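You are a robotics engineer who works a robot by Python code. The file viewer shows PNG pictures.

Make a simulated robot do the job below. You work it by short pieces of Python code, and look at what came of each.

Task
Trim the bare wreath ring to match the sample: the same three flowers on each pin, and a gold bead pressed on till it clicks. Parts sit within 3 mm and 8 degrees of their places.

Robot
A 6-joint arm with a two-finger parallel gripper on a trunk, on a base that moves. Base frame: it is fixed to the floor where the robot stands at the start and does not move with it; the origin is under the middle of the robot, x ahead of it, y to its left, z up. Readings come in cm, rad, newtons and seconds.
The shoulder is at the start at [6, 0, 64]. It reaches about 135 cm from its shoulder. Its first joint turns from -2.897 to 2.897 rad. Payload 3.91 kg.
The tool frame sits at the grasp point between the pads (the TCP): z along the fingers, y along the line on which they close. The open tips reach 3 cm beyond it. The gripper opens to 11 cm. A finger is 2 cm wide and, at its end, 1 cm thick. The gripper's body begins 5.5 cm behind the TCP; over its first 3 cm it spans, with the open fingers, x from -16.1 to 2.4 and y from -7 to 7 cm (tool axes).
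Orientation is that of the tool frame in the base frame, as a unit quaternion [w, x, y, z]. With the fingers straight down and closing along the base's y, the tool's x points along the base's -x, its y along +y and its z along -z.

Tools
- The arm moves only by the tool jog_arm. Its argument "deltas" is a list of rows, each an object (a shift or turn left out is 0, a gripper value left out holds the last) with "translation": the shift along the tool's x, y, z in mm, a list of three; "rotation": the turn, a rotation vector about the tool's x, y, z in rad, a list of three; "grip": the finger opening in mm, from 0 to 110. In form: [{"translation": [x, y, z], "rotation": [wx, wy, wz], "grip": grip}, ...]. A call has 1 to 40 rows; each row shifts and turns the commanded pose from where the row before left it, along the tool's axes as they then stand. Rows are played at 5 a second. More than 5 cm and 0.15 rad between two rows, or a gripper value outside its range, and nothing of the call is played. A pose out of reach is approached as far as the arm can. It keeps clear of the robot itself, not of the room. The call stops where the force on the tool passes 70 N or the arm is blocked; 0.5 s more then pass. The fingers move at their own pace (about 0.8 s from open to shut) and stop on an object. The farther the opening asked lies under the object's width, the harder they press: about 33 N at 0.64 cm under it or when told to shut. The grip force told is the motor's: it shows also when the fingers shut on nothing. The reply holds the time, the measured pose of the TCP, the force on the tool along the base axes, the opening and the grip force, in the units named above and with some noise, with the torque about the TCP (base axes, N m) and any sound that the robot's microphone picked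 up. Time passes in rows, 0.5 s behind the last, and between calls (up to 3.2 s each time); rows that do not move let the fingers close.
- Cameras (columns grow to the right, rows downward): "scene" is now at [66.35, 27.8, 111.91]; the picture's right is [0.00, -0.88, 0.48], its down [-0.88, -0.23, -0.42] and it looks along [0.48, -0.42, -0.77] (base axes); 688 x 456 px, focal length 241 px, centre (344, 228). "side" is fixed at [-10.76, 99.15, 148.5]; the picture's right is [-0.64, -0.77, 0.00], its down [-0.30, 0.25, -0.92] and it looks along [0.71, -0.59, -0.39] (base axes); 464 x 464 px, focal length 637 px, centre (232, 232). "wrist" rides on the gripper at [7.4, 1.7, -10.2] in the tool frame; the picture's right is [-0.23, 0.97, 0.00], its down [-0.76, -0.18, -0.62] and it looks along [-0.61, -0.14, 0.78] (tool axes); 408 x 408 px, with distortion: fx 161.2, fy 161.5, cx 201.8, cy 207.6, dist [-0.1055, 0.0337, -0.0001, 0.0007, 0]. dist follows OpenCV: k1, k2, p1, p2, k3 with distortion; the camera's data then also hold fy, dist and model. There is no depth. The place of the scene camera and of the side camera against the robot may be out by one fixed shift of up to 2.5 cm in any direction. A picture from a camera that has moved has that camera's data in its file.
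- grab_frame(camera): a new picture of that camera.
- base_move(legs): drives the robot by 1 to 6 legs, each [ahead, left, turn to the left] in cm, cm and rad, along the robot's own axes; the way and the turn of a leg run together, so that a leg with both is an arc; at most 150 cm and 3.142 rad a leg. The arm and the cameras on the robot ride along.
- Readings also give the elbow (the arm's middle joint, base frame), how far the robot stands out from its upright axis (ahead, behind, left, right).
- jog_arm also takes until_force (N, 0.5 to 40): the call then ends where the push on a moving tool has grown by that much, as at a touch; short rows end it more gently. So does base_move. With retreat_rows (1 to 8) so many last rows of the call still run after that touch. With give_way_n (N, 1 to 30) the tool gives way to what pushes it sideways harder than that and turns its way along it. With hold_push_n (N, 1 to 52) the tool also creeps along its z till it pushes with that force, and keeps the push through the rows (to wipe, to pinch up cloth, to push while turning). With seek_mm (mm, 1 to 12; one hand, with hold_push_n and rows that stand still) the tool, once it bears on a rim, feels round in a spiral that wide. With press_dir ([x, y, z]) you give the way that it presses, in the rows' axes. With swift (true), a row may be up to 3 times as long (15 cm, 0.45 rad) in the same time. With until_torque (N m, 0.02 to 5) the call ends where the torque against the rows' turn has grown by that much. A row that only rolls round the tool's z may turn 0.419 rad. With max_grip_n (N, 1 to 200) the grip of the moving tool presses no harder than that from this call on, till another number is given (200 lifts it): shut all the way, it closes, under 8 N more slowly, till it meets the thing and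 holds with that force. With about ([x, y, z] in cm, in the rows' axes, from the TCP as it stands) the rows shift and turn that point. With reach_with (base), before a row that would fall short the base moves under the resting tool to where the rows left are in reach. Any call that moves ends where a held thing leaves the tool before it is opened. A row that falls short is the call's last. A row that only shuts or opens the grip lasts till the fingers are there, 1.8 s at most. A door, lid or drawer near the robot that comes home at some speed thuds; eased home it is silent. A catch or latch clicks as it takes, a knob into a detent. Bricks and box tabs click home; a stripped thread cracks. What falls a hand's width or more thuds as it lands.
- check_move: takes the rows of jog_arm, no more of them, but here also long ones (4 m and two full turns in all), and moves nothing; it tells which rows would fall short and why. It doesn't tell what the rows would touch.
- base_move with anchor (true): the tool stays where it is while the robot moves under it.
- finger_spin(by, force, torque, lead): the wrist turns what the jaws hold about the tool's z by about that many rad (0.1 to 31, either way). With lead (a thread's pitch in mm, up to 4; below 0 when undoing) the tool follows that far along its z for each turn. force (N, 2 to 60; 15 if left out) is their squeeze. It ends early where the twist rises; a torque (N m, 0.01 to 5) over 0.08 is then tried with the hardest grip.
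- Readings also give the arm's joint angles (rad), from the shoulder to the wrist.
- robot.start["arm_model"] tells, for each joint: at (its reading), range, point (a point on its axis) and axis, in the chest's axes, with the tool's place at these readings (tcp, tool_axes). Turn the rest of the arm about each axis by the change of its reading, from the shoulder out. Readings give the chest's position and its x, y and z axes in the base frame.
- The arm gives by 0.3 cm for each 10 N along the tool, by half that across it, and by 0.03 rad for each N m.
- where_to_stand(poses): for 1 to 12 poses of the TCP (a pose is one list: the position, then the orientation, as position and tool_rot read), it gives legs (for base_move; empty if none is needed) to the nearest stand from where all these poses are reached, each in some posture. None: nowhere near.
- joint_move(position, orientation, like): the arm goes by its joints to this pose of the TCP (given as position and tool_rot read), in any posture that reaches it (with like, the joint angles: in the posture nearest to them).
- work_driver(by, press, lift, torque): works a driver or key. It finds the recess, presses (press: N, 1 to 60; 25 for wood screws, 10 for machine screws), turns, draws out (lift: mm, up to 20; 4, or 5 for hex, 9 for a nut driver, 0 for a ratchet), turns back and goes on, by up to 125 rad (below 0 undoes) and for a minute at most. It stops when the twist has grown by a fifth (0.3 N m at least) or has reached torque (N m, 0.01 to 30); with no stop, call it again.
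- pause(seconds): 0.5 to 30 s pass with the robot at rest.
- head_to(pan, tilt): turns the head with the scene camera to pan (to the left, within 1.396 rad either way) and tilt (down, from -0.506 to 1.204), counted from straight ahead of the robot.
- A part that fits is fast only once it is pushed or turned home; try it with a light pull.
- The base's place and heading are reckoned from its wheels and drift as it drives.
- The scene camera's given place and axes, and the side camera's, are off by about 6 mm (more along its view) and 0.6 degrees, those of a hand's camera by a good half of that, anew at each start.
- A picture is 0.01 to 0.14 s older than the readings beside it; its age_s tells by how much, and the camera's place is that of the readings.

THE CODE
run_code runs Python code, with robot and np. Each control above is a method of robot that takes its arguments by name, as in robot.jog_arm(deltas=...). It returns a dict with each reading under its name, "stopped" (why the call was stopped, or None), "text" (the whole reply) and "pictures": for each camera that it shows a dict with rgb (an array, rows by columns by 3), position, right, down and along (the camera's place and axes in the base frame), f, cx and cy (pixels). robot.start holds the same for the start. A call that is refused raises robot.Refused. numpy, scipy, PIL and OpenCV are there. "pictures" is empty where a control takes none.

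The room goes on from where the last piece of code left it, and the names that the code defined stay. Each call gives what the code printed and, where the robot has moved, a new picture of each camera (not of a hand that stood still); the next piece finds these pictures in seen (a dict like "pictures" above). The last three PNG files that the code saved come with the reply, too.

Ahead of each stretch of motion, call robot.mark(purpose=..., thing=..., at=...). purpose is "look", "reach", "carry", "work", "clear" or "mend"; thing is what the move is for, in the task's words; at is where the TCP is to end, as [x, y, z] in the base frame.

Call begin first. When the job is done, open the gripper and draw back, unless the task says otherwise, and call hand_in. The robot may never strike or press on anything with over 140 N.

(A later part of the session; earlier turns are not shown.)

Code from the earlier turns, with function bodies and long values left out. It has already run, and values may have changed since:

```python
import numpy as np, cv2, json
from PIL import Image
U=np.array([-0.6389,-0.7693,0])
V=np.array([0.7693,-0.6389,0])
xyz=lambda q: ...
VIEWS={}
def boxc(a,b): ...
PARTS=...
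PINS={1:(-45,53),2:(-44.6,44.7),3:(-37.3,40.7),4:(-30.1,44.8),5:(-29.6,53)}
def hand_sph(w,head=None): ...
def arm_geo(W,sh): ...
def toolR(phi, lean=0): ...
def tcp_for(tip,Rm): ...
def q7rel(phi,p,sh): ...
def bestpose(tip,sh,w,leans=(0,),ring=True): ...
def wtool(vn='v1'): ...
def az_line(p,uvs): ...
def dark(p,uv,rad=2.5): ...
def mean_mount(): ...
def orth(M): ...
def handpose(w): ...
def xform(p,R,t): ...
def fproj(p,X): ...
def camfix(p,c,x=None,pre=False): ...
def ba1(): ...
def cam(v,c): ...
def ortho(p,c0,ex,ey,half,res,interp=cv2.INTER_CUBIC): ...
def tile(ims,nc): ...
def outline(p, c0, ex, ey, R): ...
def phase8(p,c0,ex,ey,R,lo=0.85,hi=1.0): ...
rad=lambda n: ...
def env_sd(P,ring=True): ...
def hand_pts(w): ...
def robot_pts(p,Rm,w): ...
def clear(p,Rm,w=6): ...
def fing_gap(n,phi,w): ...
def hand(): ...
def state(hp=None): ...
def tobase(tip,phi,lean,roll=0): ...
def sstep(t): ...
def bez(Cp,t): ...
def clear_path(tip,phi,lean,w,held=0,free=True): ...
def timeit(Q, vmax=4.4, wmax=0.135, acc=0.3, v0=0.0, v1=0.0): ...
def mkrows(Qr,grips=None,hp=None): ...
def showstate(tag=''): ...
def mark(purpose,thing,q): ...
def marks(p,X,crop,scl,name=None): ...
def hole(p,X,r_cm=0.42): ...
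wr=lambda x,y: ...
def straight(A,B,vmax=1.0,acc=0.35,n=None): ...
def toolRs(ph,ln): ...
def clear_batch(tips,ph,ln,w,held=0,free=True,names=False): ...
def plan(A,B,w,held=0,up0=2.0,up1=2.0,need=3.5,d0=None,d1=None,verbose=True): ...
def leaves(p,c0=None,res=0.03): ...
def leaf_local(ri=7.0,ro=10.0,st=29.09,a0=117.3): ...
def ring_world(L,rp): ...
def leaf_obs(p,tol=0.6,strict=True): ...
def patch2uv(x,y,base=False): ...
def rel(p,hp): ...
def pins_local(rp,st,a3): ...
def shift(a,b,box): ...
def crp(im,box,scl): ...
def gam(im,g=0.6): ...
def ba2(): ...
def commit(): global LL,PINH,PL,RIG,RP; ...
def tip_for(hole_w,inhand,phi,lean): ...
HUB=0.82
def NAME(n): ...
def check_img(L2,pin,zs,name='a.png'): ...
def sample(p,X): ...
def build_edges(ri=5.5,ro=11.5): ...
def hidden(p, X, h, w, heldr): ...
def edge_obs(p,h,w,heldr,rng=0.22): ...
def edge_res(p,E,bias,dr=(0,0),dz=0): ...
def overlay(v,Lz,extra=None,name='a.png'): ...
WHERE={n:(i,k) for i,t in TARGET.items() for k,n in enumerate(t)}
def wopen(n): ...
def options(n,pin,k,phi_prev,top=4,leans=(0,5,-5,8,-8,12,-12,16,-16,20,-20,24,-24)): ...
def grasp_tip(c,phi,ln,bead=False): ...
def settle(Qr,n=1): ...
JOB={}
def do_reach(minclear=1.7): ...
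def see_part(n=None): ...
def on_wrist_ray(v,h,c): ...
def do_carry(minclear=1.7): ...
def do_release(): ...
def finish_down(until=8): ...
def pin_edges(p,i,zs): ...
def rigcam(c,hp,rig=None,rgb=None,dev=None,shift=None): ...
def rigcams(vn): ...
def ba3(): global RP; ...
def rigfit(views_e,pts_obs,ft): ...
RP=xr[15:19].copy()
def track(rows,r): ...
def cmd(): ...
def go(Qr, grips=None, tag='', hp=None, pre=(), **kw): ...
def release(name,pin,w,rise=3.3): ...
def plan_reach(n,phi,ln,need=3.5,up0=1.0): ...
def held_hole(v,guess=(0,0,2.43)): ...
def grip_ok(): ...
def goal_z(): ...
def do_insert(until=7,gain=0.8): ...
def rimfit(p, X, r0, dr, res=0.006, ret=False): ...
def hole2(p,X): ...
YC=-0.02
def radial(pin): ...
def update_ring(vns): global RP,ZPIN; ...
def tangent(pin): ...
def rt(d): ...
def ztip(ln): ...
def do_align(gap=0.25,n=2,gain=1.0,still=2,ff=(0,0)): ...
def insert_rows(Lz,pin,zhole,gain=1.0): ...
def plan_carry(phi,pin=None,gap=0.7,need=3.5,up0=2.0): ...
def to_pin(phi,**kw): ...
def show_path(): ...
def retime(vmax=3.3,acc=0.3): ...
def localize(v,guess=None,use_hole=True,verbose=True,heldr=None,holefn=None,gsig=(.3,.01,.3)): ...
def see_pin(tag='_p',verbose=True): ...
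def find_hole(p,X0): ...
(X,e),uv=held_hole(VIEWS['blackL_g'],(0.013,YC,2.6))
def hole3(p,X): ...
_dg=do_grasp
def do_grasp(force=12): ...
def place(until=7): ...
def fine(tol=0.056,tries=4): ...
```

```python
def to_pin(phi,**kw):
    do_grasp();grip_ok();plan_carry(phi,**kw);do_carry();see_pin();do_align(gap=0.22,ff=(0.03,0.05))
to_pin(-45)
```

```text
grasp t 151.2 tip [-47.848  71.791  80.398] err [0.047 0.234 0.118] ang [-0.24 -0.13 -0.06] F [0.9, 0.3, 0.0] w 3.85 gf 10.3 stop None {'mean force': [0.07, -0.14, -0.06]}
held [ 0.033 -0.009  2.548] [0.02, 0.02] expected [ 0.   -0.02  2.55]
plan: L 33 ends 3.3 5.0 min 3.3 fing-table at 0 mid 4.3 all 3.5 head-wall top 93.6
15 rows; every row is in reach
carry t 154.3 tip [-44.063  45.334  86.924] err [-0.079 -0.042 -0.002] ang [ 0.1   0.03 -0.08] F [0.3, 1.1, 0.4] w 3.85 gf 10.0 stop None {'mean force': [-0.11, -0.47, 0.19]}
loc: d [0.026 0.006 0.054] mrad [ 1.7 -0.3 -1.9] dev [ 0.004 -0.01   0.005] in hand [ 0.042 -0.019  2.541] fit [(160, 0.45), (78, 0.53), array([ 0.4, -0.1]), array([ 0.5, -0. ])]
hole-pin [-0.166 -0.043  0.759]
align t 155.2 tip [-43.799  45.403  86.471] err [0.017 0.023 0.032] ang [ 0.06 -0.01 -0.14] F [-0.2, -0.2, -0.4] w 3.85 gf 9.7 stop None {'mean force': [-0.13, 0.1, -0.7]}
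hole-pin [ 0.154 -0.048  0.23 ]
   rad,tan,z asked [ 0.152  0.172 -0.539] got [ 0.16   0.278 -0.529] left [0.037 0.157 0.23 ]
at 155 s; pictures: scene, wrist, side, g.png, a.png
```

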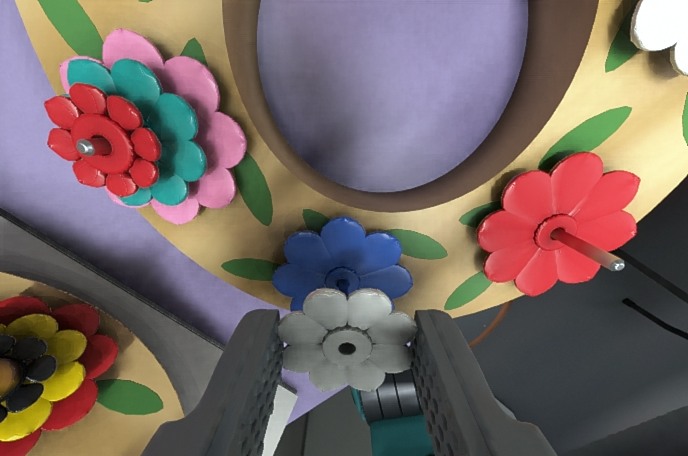

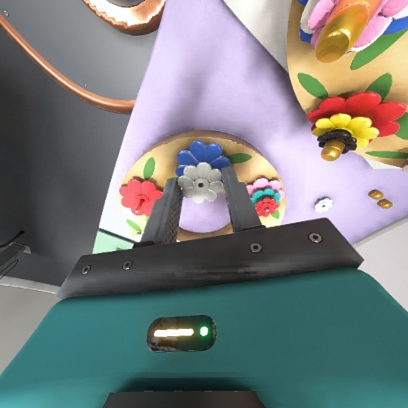

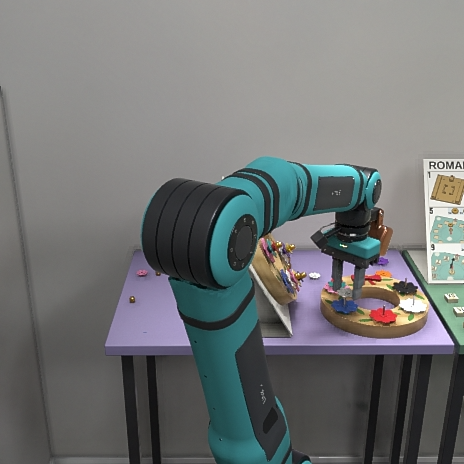

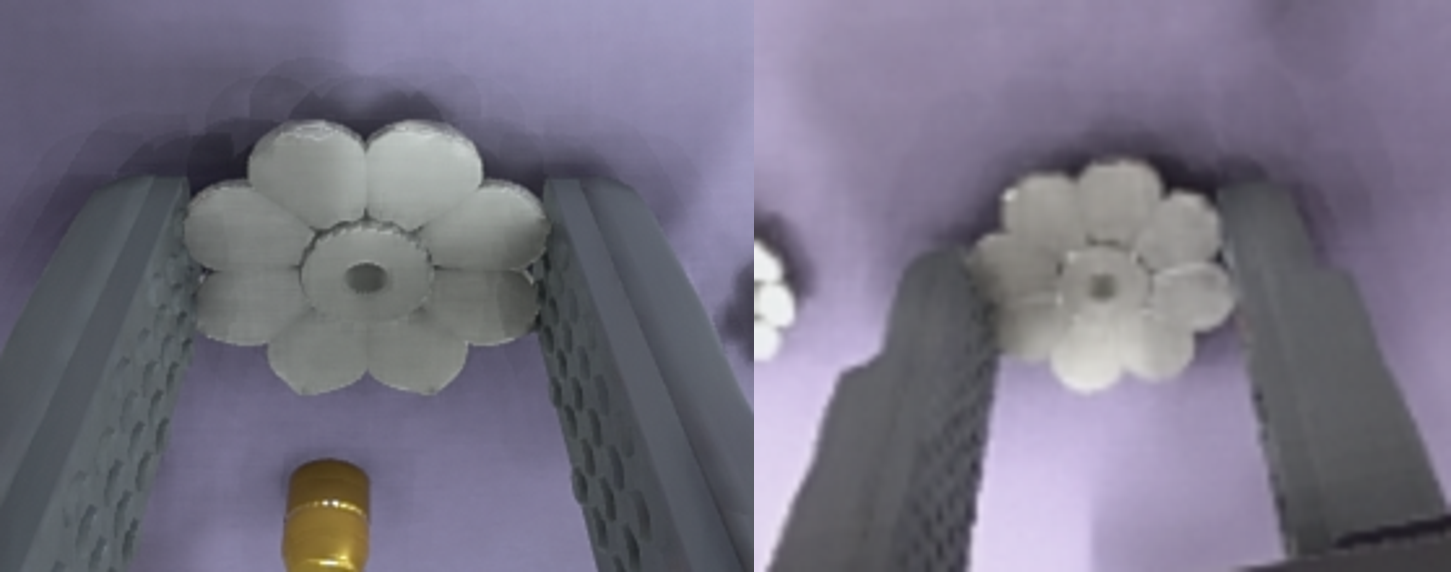

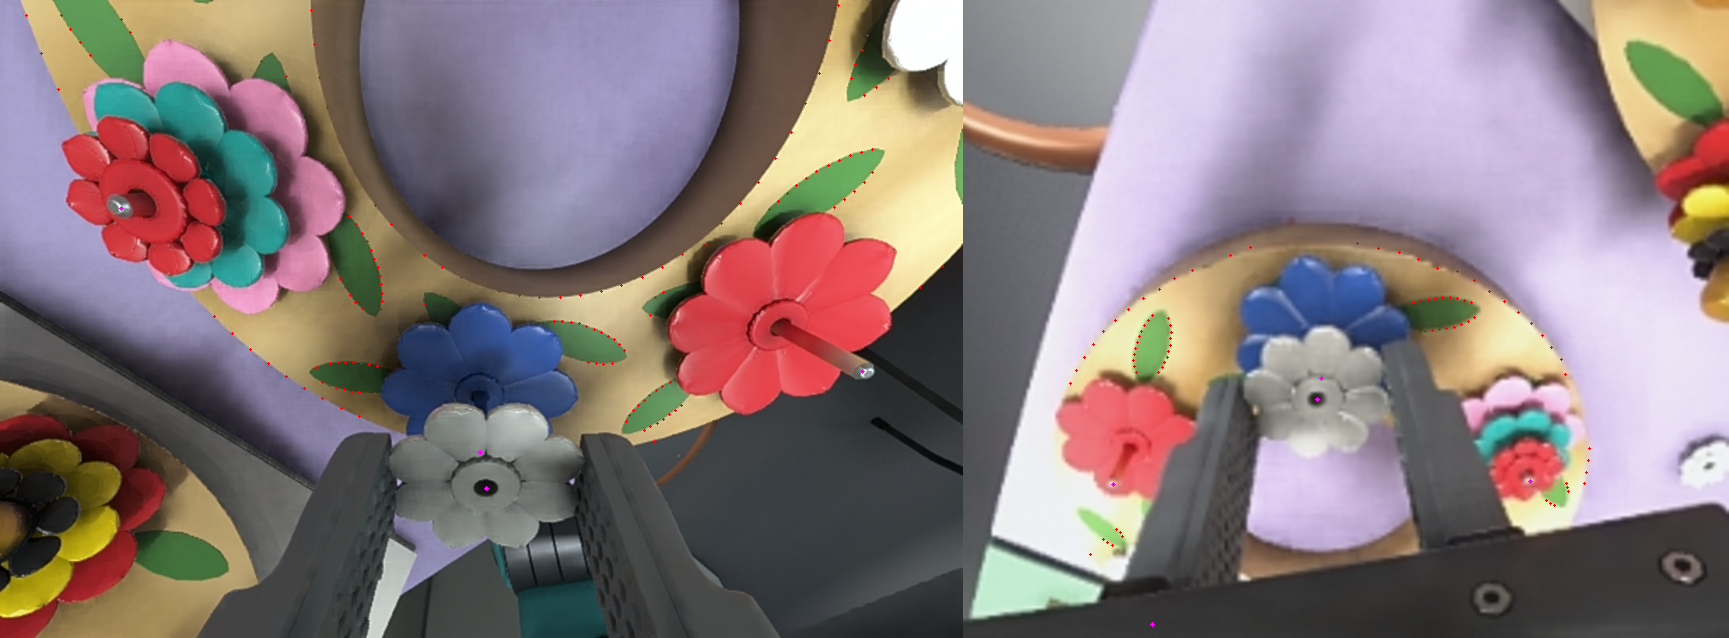

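```python
ok=place()
if ok:
    for n in('orangeM','purpleM','whiteS'): print(n,*options(n,*WHERE[n],state()[1],5),sep='\n   ')
```

```text
align t 155.9 tip [-43.957  45.374  86.528] err [-0.099 -0.003  0.089] ang [ 0.06 -0.17 -0.13] F [-0.9, -0.7, 0.1] w 3.85 gf 10.0 stop None {'mean force': [-0.05, 0.1, 0.19]}
hole-pin [-0.048  0.017  0.162]
   rad,tan,z asked [-0.034 -0.14  -0.009] got [-0.047 -0.207 -0.068] left [-0.01  -0.05   0.162]
insert t 158.1 tip [-43.748  45.525  84.174] err [0.133 0.138 0.031] ang [ 0.09 -0.02 -0.18] F [0.0, 0.3, 1.0] w 3.85 gf 9.4 stop None 
loc: d [-0.103 -0.091 -0.058] mrad [ 0.6  1.2 -1.1] dev [ 0.017  0.005 -0.004] in hand [ 0.046 -0.02   2.539] fit [(116, 0.39), (67, 0.55)]
hole-goal [ 0.023  0.046 -0.027]
True
release t 159.6 tip [-43.783  45.306  86.688] err [ 0.048 -0.147  0.004] ang [-0.03  0.05 -0.1 ] F [0.3, 0.1, 0.0] w 5.13 gf 0.1 stop None 
loc: d [ 0.055  0.024 -0.024] mrad [ 0.1  0.2 -0.4] dev [ 0.008 -0.006 -0.005] in hand [ 0.   -0.02  2.5 ] fit [(164, 0.47), (86, 0.65)]
phase [[22.81, 0.22], [22.74, 0.21]]
orangeM
   (1.07, 15.9, 0.0, 0.0, 3.4, 'body-instr', 6.1)
   (1.26, 15.9, 0.0, 45.0, 3.4, 'body-instr', 6.8)
   (1.7, 15.9, 0.0, -45.0, 3.4, 'body-instr', 6.2)
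   (1.7, 60.9, 0.0, 45.0, 4.6, 'body-instr', 6.8)
   (1.72, 15.9, -5.0, 0.0, 3.4, 'body-instr', 6.7)
purpleM
   (3.75, -4.5, -24.0, 0.0, 2.6, 'head-wall', 5.4)
   (4.25, -4.5, -24.0, -45.0, 2.6, 'head-wall', 5.4)
   (4.38, -4.5, -24.0, 45.0, 2.6, 'head-wall', 6.7)
   (4.88, -4.5, -24.0, -90.0, 2.6, 'head-wall', 5.3)
   (5.0, -4.5, -24.0, 90.0, 2.6, 'head-wall', 6.7)
whiteS
   (1.33, -79.4, 5.0, -67.5, 2.5, 'wcam-sring', 6.1)
   (1.63, -79.4, 5.0, -112.5, 2.5, 'wcam-sring', 7.4)
   (1.69, -79.4, 8.0, -67.5, 3.3, 'wcam-sring', 5.7)
   (1.96, -79.4, 5.0, -22.5, 2.5, 'wcam-sring', 6.0)
   (1.98, -79.4, 8.0, -112.5, 3.3, 'wcam-sring', 7.2)
at 160 s; pictures: scene, wrist, side, g.png, a.png
```

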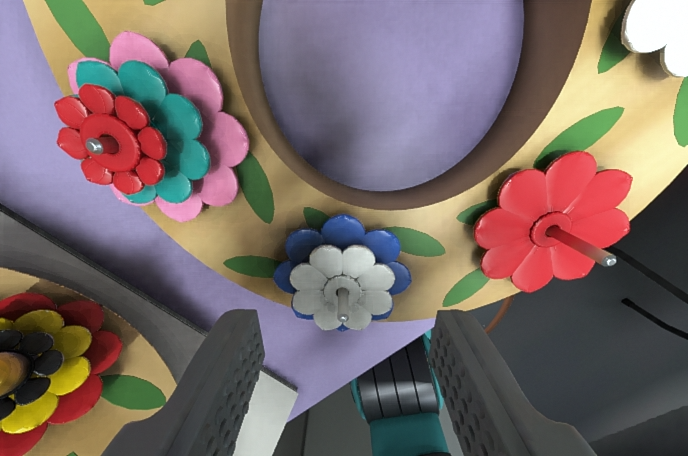

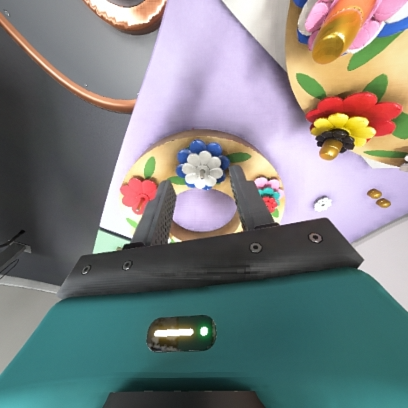

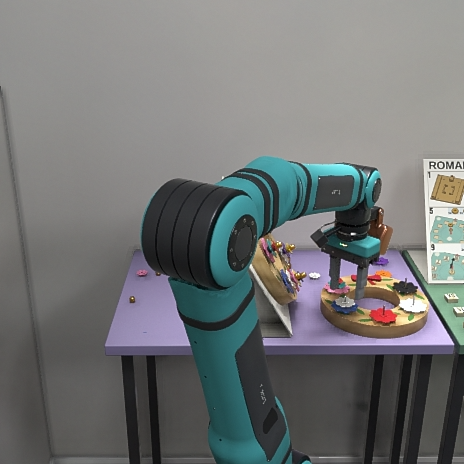

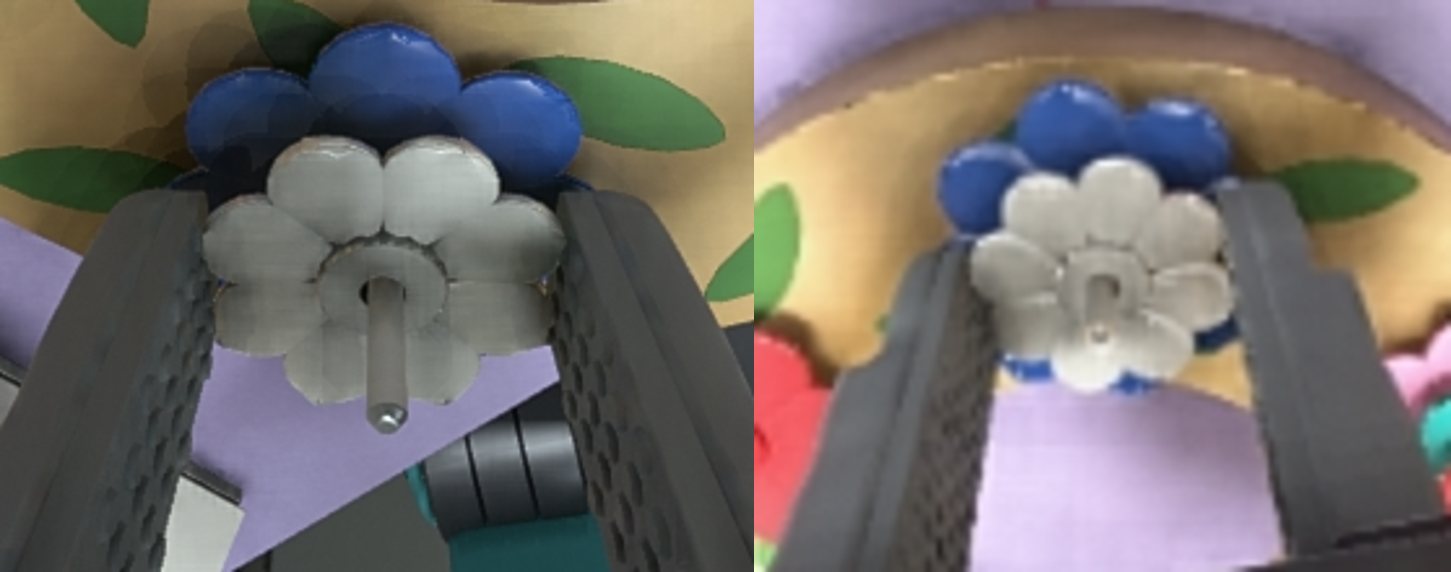

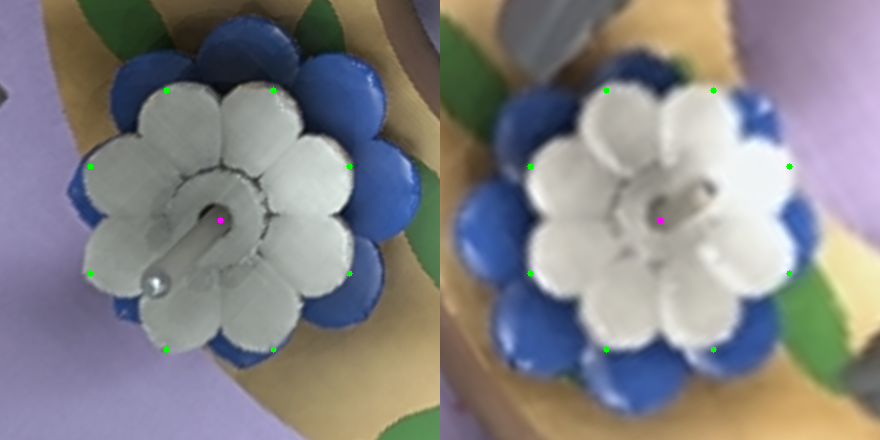

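```python
plan_reach('orangeM',15.9,0);do_reach();see_part()
```

```text
plan: L 30 ends 2.4 3.8 min 2.4 fing-ring at 0 mid 9.5 all 3.8 body-instr top 92.6
16 rows; every row is in reach
reach t 163.4 tip [-31.096  65.994  82.032] err [-0.16  -0.112 -0.008] ang [-0.01  0.17 -0.21] F [0.5, 0.9, 0.3] w 5.13 gf 0.1 stop None {'mean force': [-0.06, 0.01, 0.12]}
part orangeM [-0.067 -0.126 -0.039] [0.0, 0.0] phase [[38.37, 0.14], [38.54, 0.14]] map 38.4
at 163 s; pictures: scene, wrist, side, p.png
```

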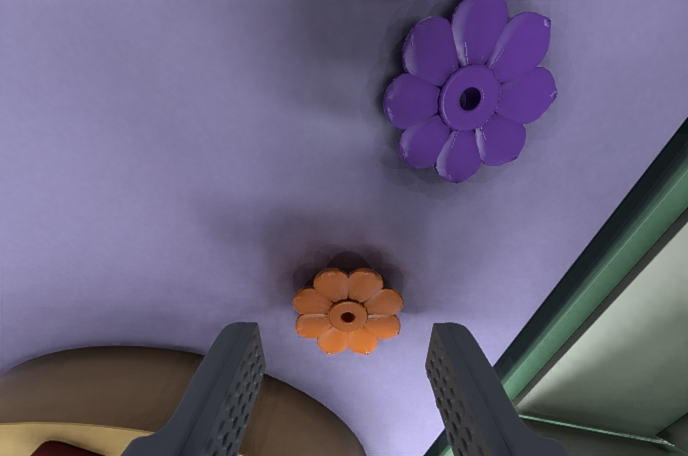

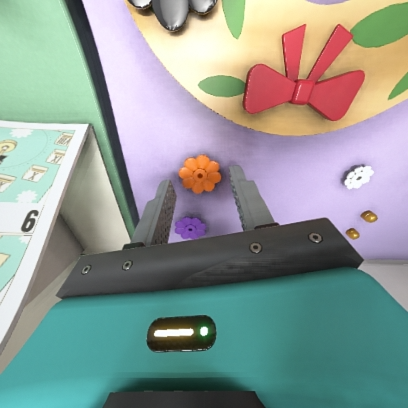

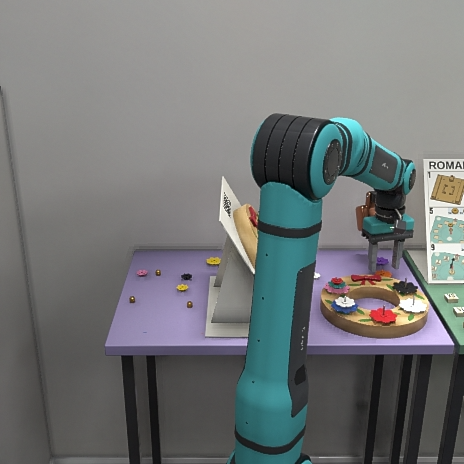

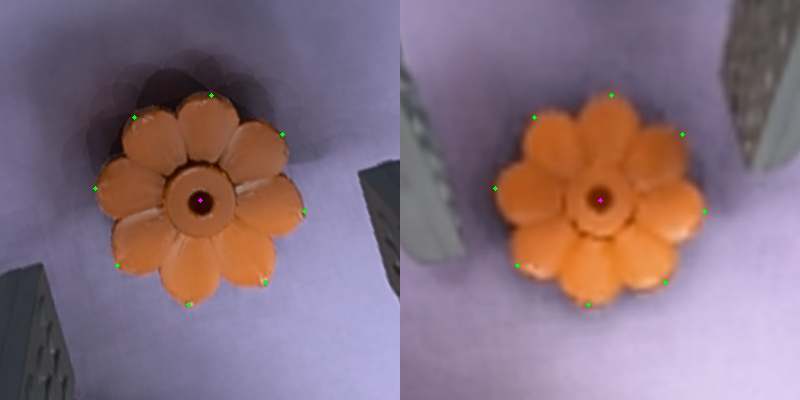

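```python
def to_pin(phi,**kw):
    do_grasp();grip_ok();plan_carry(phi,**kw);do_carry();see_pin();do_align(gap=0.22,ff=(0.015,0.02))
to_pin(45);ok=place()
```

```text
grasp t 166.1 tip [-31.123  66.047  80.275] err [-0.12   0.068 -0.048] ang [-0.06 -0.02  0.17] F [0.1, -1.0, 0.6] w 3.83 gf 9.6 stop None {'mean force': [-0.04, 0.1, 0.47]}
held [ 0.014 -0.025  2.549] [0.01, 0.01] expected [ 0.   -0.02  2.55]
plan: L 18 ends 3.2 5.0 min 3.2 fing-table at 0 mid 9.0 all 3.5 body-instr top 91.3
12 rows; every row is in reach
carry t 168.6 tip [-29.281  53.452  87.222] err [-0.107 -0.176  0.295] ang [ 0.03  0.28 -0.09] F [-0.3, 0.1, 0.4] w 3.83 gf 9.4 stop None {'mean force': [-0.02, -0.24, -0.2]}
loc: d [ 0.092  0.165 -0.096] mrad [-0.8 -0.9 -0.9] dev [-0.017  0.011  0.011] in hand [ 0.008 -0.017  2.557] fit [(198, 0.41), (206, 0.51), array([0.6, 0.2]), array([ 0.1, -0. ])]
hole-pin [-0.134  0.02   0.891]
align t 169.5 tip [-28.967  53.403  86.403] err [ 0.063 -0.197 -0.052] ang [-0.03  0.04 -0.09] F [0.2, -0.8, 0.1] w 3.83 gf 9.6 stop None {'mean force': [0.0, 0.25, -0.26]}
hole-pin [ 0.058 -0.055  0.222]
   rad,tan,z asked [ 0.087  0.134 -0.671] got [ 0.069  0.194 -0.669] left [-0.004  0.08   0.222]
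align t 170.2 tip [-29.024  53.56   86.313] err [ 0.024 -0.036 -0.144] ang [-0.05 -0.05 -0.13] F [0.2, 0.3, -0.5] w 3.83 gf 9.5 stop None {'mean force': [0.08, 0.2, 0.29]}
hole-pin [0.009 0.01  0.185]
   rad,tan,z asked [ 0.003 -0.072 -0.001] got [ 0.017 -0.079 -0.037] left [0.014 0.    0.185]
insert t 172.4 tip [-29.024  53.601  84.069] err [ 0.022 -0.011 -0.093] ang [ 0.13 -0.17 -0.11] F [1.5, 0.0, 1.8] w 3.83 gf 10.0 stop None 
loc: d [ 0.016 -0.02   0.083] mrad [-1.6  1.8 -2.3] dev [-0.012  0.01   0.009] in hand [ 0.008 -0.02   2.559] fit [(122, 0.54), (184, 0.43)]
hole-goal [ 0.056 -0.021 -0.01 ]
True
release t 173.9 tip [-28.812  53.571  86.623] err [0.226 0.001 0.057] ang [ 0.04  0.19 -0.1 ] F [0.0, 0.7, -0.7] w 5.16 gf 0.0 stop None 
loc: d [-0.172  0.004 -0.119] mrad [-1.7 -1.  -1.5] dev [-0.017  0.011  0.017] in hand [ 0.   -0.02  2.5 ] fit [(186, 0.41), (232, 0.44)]
phase [[22.52, 0.11], [22.71, 0.18]]
at 174 s; pictures: scene, wrist, side, g.png, a.png
```

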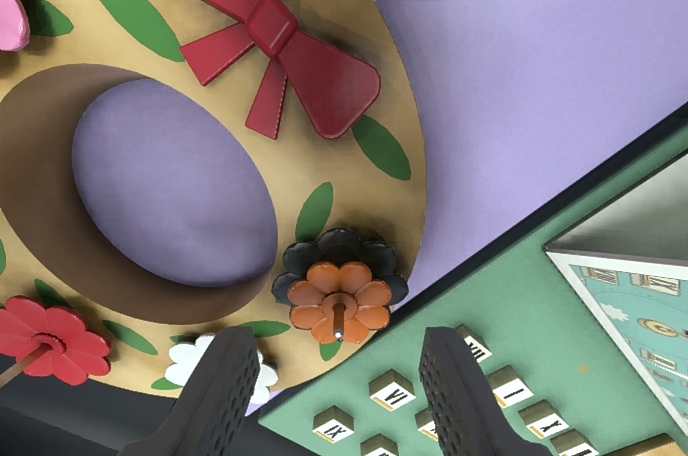

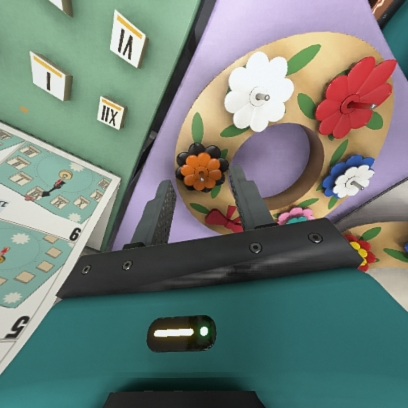

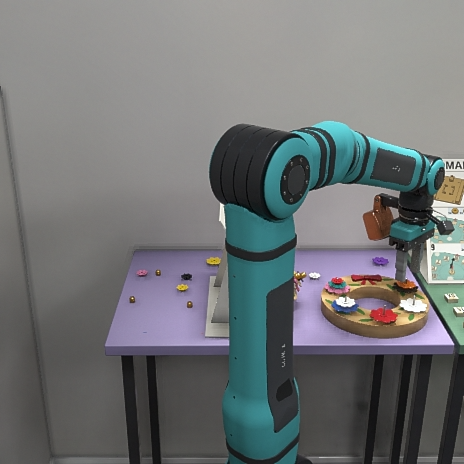

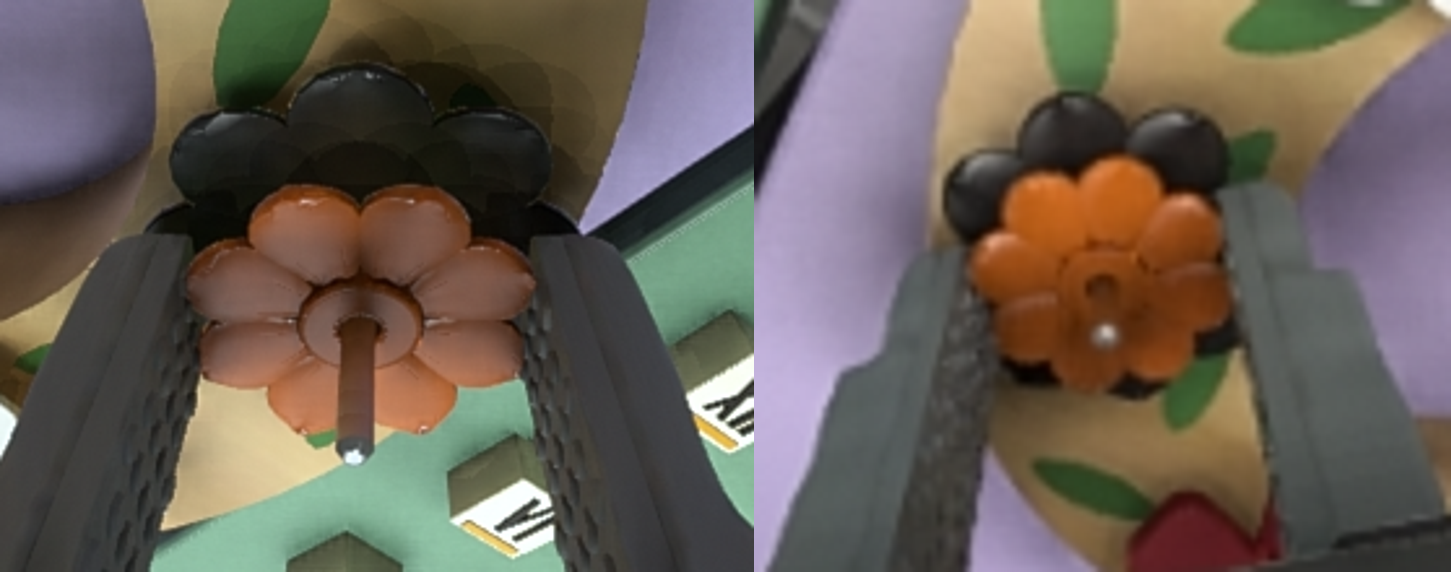

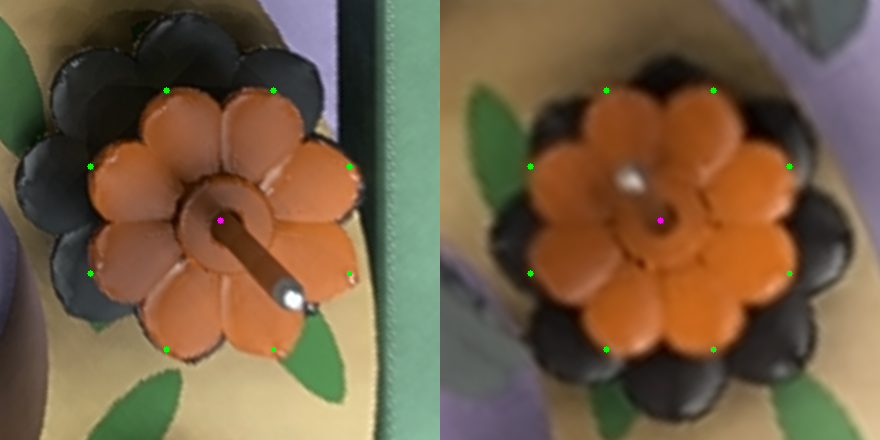

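```python
ims=[]
edge=xyz([[-21.26,61.7,80.35]]+[[-21.26+.15*t,61.7+15.1*t,80.35+26*t] for t in np.linspace(.1,1,10)])
for vn,j,crop,scl in(('orangeM_h',1,(0,100,200,340),3),('orangeM_r',1,(0,100,200,340),3),('orangeM_r',0,(488,120,688,360),3)):
    p=rigcams(vn)[j];ims.append(marks(p,edge[(edge-p['position'])@p['along']>2],crop,scl))
Image.fromarray(np.hstack(ims)).save('b.png')
def parts_clear(tip,ph,ln,w):
    Rm=toolR(ph,ln);P,r,nn=robot_pts(tcp_for(tip,Rm),Rm,w);D=env_sd(P);o={}
    for k,d in D.items():
        for part in set(nn):
            m=(d-r)[nn==part].min()
            if m<3.5 and not(k=='ring' and part=='fing'): o[str(part)+'-'+k]=round(float(m),1)
    return o
for ph,ln in((85.5,13),(85.5,16),(85.5,19),(40.5,-16),(-4.5,-20)):
    g=grasp_tip(PARTS['purpleM'],*np.radians([ph,ln]));print(ph,ln,parts_clear(g,*np.radians([ph,ln]),5.2),parts_clear(g+[0,0,3],*np.radians([ph,ln]),5.2))
```

```text
85.5 13 {'head-wall': 3.1, 'wrist-wall': 2.7, 'body-wall': 1.8, 'wcam-instr': 1.8} {'head-wall': 3.1, 'wrist-wall': 2.7, 'body-wall': 1.8, 'wcam-instr': 1.8}
85.5 16 {'flange-wall': 3.5, 'head-wall': 3.1, 'wrist-wall': 2.6, 'body-wall': 1.7, 'wcam-instr': 2.6} {'flange-wall': 3.5, 'head-wall': 3.1, 'wrist-wall': 2.6, 'body-wall': 1.7, 'wcam-instr': 2.6}
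85.5 19 {'flange-wall': 3.4, 'head-wall': 3.1, 'wrist-wall': 2.6, 'body-wall': 1.7, 'wcam-instr': 3.2} {'flange-wall': 3.4, 'head-wall': 3.1, 'wrist-wall': 2.6, 'body-wall': 1.7, 'wcam-instr': 3.3}
40.5 -16 {'head-wall': -0.1, 'neck-wall': 2.6, 'wcam-instr': 2.5, 'flange-instr': 1.6, 'wrist-instr': 2.1, 'fing-instr': 3.4, 'body-instr': 0.3} {'head-wall': -0.1, 'neck-wall': 2.6, 'flange-instr': 2.0, 'wrist-instr': 3.4, 'fing-instr': 3.4, 'body-instr': 0.3}
-4.5 -20 {'head-wall': 1.2, 'body-instr': 2.9} {'head-wall': 1.2, 'body-instr': 2.9}
at 174 s; pictures: b.png
```

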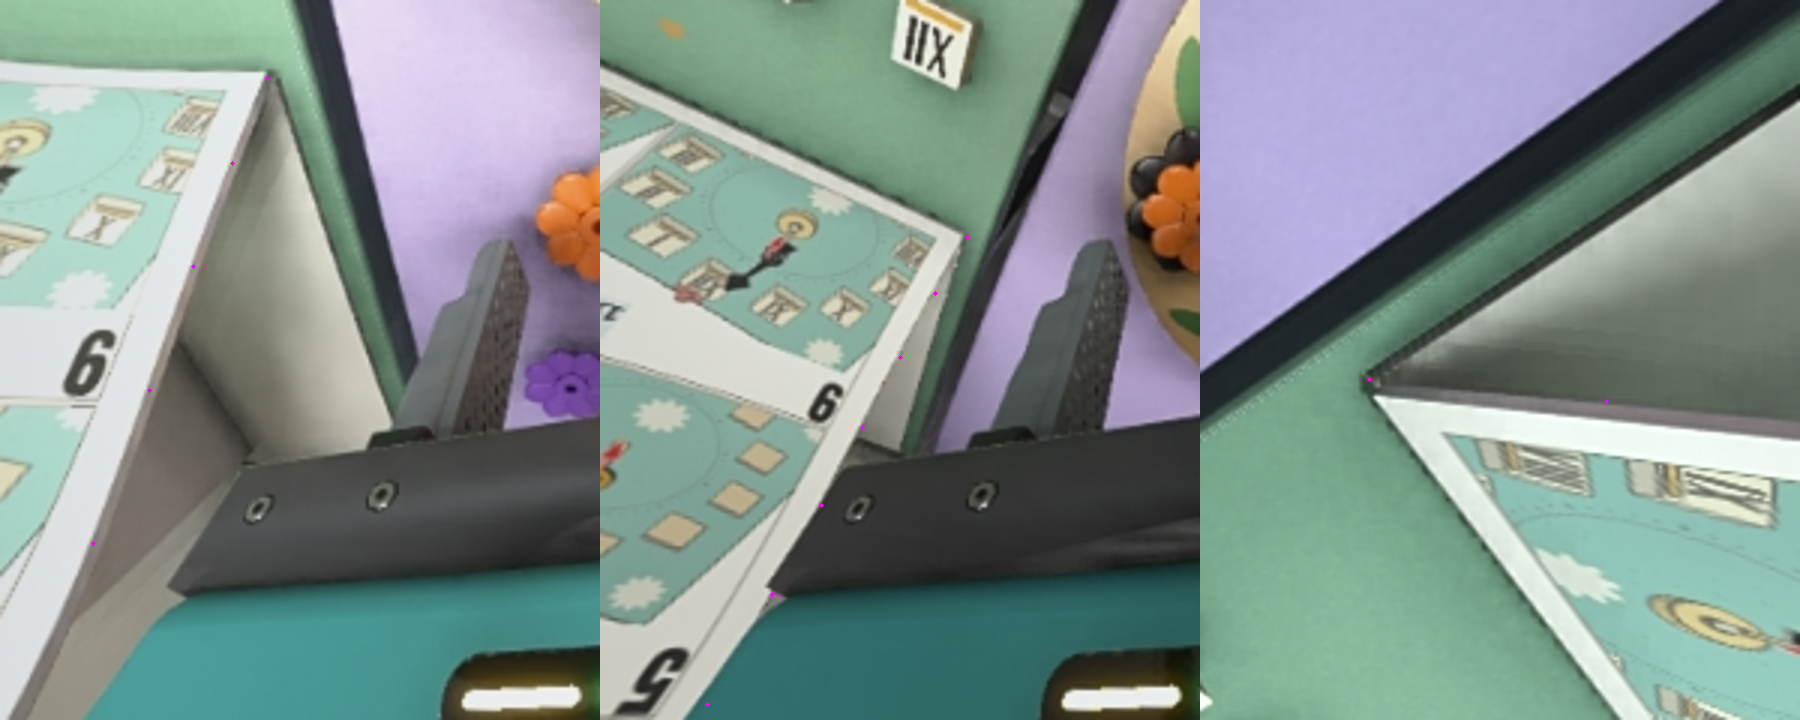

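```python
import inspect
print(options('purpleM',*WHERE['purpleM'],state()[1],6))
plan_reach('purpleM',85.5,15);show_path()
```

```text
[(3.87, -4.5, -24.0, 0.0, 2.6, 'head-wall', 5.4), (4.38, -4.5, -24.0, -45.0, 2.6, 'head-wall', 5.4), (4.5, -4.5, -24.0, 45.0, 2.6, 'head-wall', 6.7), (5.01, -4.5, -24.0, -90.0, 2.6, 'head-wall', 5.3), (5.13, -4.5, -24.0, 90.0, 2.6, 'head-wall', 6.7), (5.19, 85.5, 16.0, 90.0, 1.7, 'body-wall', 2.7)]
plan: L 25 ends 2.2 1.7 min 1.7 body-wall at 25 mid 5.3 all 1.7 body-wall top 91.8
14 rows; every row is in reach
[-28.9  53.6  87.3] [45.  0.] 9.5 fing-instr
[-29.   54.1  89. ] [46.  0.] 9.8 fing-instr
[-29.1  56.3  90.8] [48.  1.] 9.2 fing-instr
[-29.3  59.8  91.7] [55.  4.] 7.2 fing-instr
[-29.4  62.8  91.6] [61.  6.] 5.9 fing-instr
[-29.5  65.5  91. ] [68.  9.] 5.4 body-instr
[-29.7  68.2  89.8] [75. 11.] 6.1 body-instr
[-29.8  70.9  88. ] [81. 13.] 4.1 body-wall
[-29.9  72.8  85.8] [85. 15.] 2.5 body-wall
[-29.9  73.6  83.9] [85. 15.] 1.8 body-wall
[-29.9  73.6  82.6] [85. 15.] 1.7 body-wall
[-29.9  73.6  82.1] [85. 15.] 1.7 body-wall
[-29.9  73.6  82.1] [85. 15.] 1.7 body-wall
[-29.9  73.6  82.1] [85. 15.] 1.7 body-wall
at 174 s; pictures: scene, wrist, side
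```

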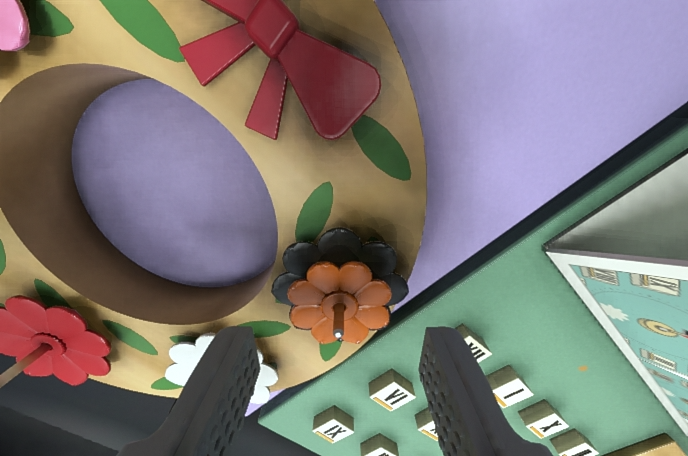

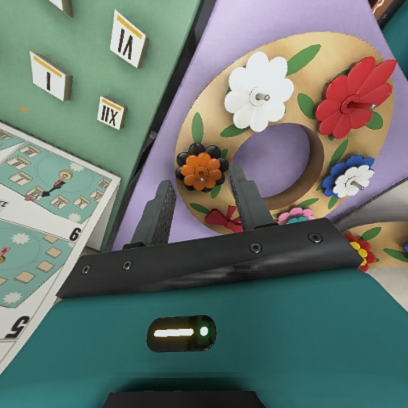

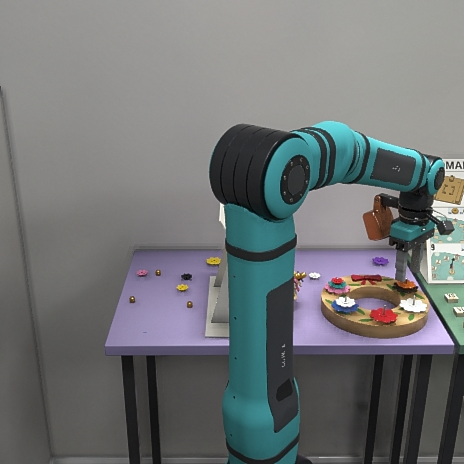

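```python
print(parts_clear(JOB['g'],JOB['phi'],JOB['ln'],JOB['w']))
do_reach(1.5);see_part()
```

```text
{'head-wall': 3.1, 'wrist-wall': 2.6, 'body-wall': 1.7, 'wcam-instr': 2.3}
reach t 176.7 tip [-29.835  73.594  82.12 ] err [ 0.098 -0.02  -0.019] ang [ 0.14  0.14 -0.09] F [0.4, 0.4, 0.0] w 5.16 gf 0.1 stop None {'mean force': [0.02, -0.13, -0.35]}
part purpleM [ 0.118 -0.109  0.051] [0.01, 0.01] phase [[18.72, 0.09], [17.21, 0.11]] map 18.0
at 177 s; pictures: scene, wrist, side, p.png
```

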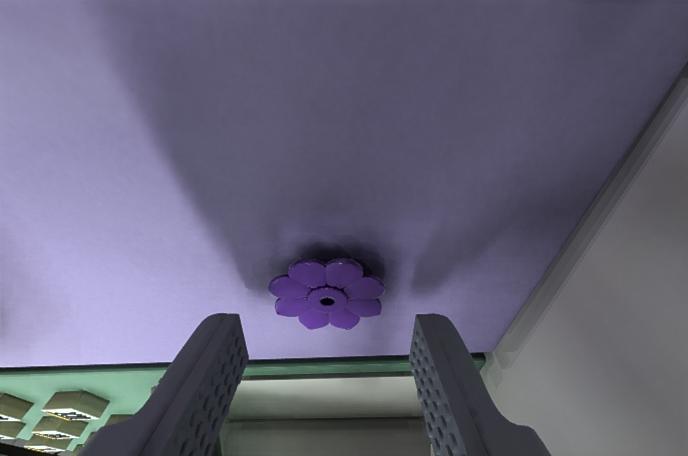

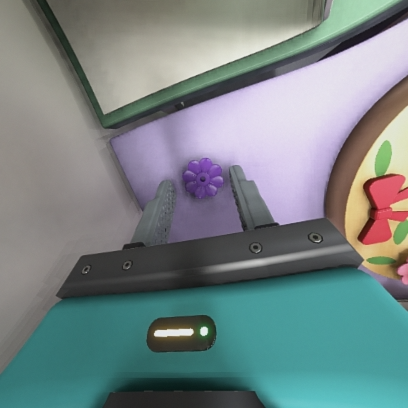

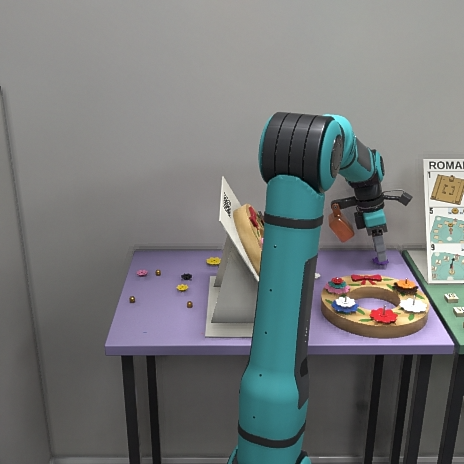

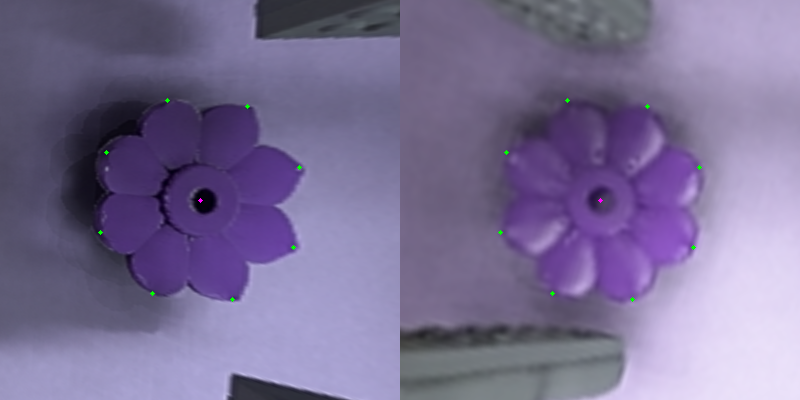

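```python
do_grasp();grip_ok()
for ph in (45,90):
    print(ph,parts_clear(np.array([*PINS[4],RP[2]+HUB+0.4]),np.radians(ph),JOB['ln'],JOB['w']))
plan_carry(90);show_path()
```

```text
grasp t 179.2 tip [-30.086  73.558  80.341] err [-0.271  0.053 -0.102] ang [-0.26  0.02 -0.01] F [-0.7, 0.4, 2.0] w 3.86 gf 9.7 stop None {'mean force': [-0.11, -0.01, 0.46]}
held [ 0.251 -0.025  2.574] [0.01, 0.01] expected [ 0.016 -0.02   2.643]
45 {'head-ring': 3.3}
90 {'head-ring': 1.7}
plan: L 35 ends 1.8 4.9 min 1.8 body-wall at 0 mid 6.2 all 1.8 body-wall top 93.8
15 rows; every row is in reach
[-30.   73.5  81.2] [85. 15.] 1.8 body-wall
[-30.   73.4  83.2] [85. 15.] 1.9 body-wall
[-30.   71.9  86. ] [86. 15.] 3.5 body-wall
[-29.9  68.8  88.8] [86. 15.] 6.6 body-wall
[-29.9  65.1  91.1] [87. 15.] 7.3 fing-instr
[-29.9  61.2  92.7] [88. 15.] 8.2 fing-instr
[-29.8  57.   93.6] [89. 15.] 10.6 fing-instr
[-29.8  52.7  93.7] [89. 15.] 12.4 head-ring
[-29.7  48.9  92.8] [90. 15.] 11.4 head-ring
[-29.7  46.3  90.9] [90. 15.] 9.2 head-ring
[-29.7  45.4  88.9] [90. 15.] 7.2 head-ring
[-29.7  45.4  87.4] [90. 15.] 5.8 head-ring
[-29.7  45.4  86.9] [90. 15.] 5.3 head-ring
[-29.7  45.4  86.9] [90. 15.] 5.3 head-ring
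[-29.7  45.4  86.9] [90. 15.] 5.3 head-ring
at 179 s; pictures: scene, wrist, side, g.png
```

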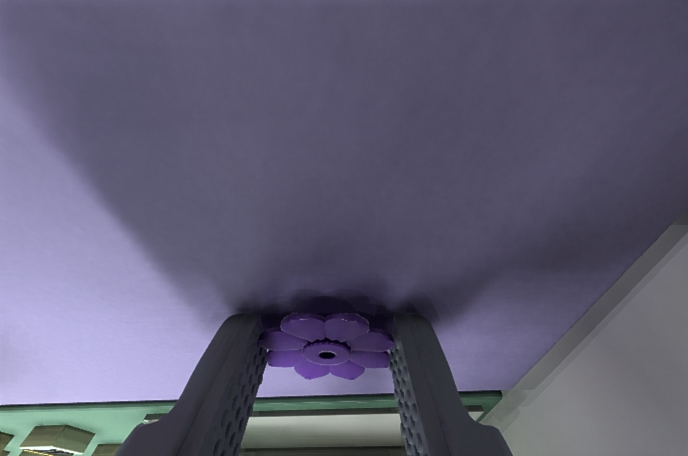

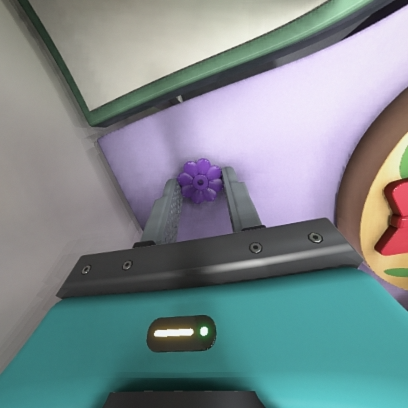

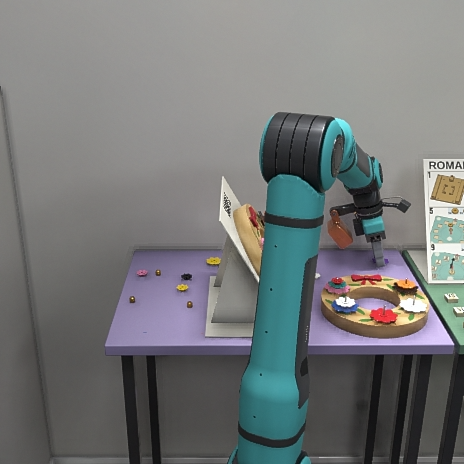

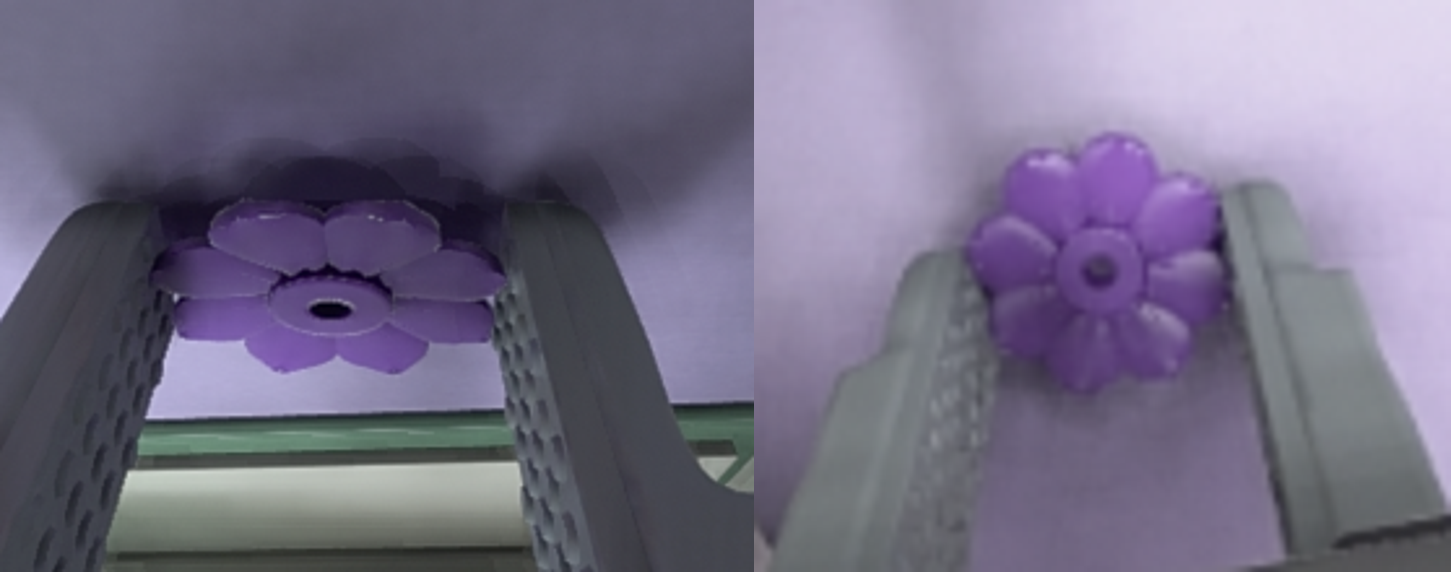

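```python
plan_carry(45);do_carry(1.2);see_pin();do_align(gap=0.22,ff=(0.015,0.02))
```

```text
plan: L 35 ends 1.8 4.9 min 1.8 body-wall at 0 mid 6.2 all 1.8 body-wall top 93.8
15 rows; every row is in reach
carry t 182.3 tip [-29.818  45.657  86.839] err [-0.142  0.171 -0.063] ang [ 0.05  0.04 -0.02] F [0.3, 0.7, -0.3] w 3.86 gf 9.6 stop None {'mean force': [-0.2, 0.02, -0.24]}
loc: d [-0.048  0.024  0.005] mrad [-0.8  0.5 -1.4] dev [-0.003  0.007  0.004] in hand [ 0.245 -0.016  2.586] fit [(130, 0.48), (114, 0.39), array([0.2, 0.2]), array([-0.5,  0.1])]
hole-pin [-0.302  0.23   0.629]
align t 183.2 tip [-29.373  45.363  86.468] err [ 0.164 -0.083  0.033] ang [ 0.07 -0.14  0.04] F [0.4, -0.4, -0.6] w 3.86 gf 9.8 stop None {'mean force': [0.16, -0.02, 0.21]}
hole-pin [ 0.052 -0.063  0.198]
   rad,tan,z asked [ 0.081  0.393 -0.409] got [ 0.061  0.455 -0.432] left [-0.004  0.082  0.198]
at 183 s; pictures: scene, wrist, side, a.png
```

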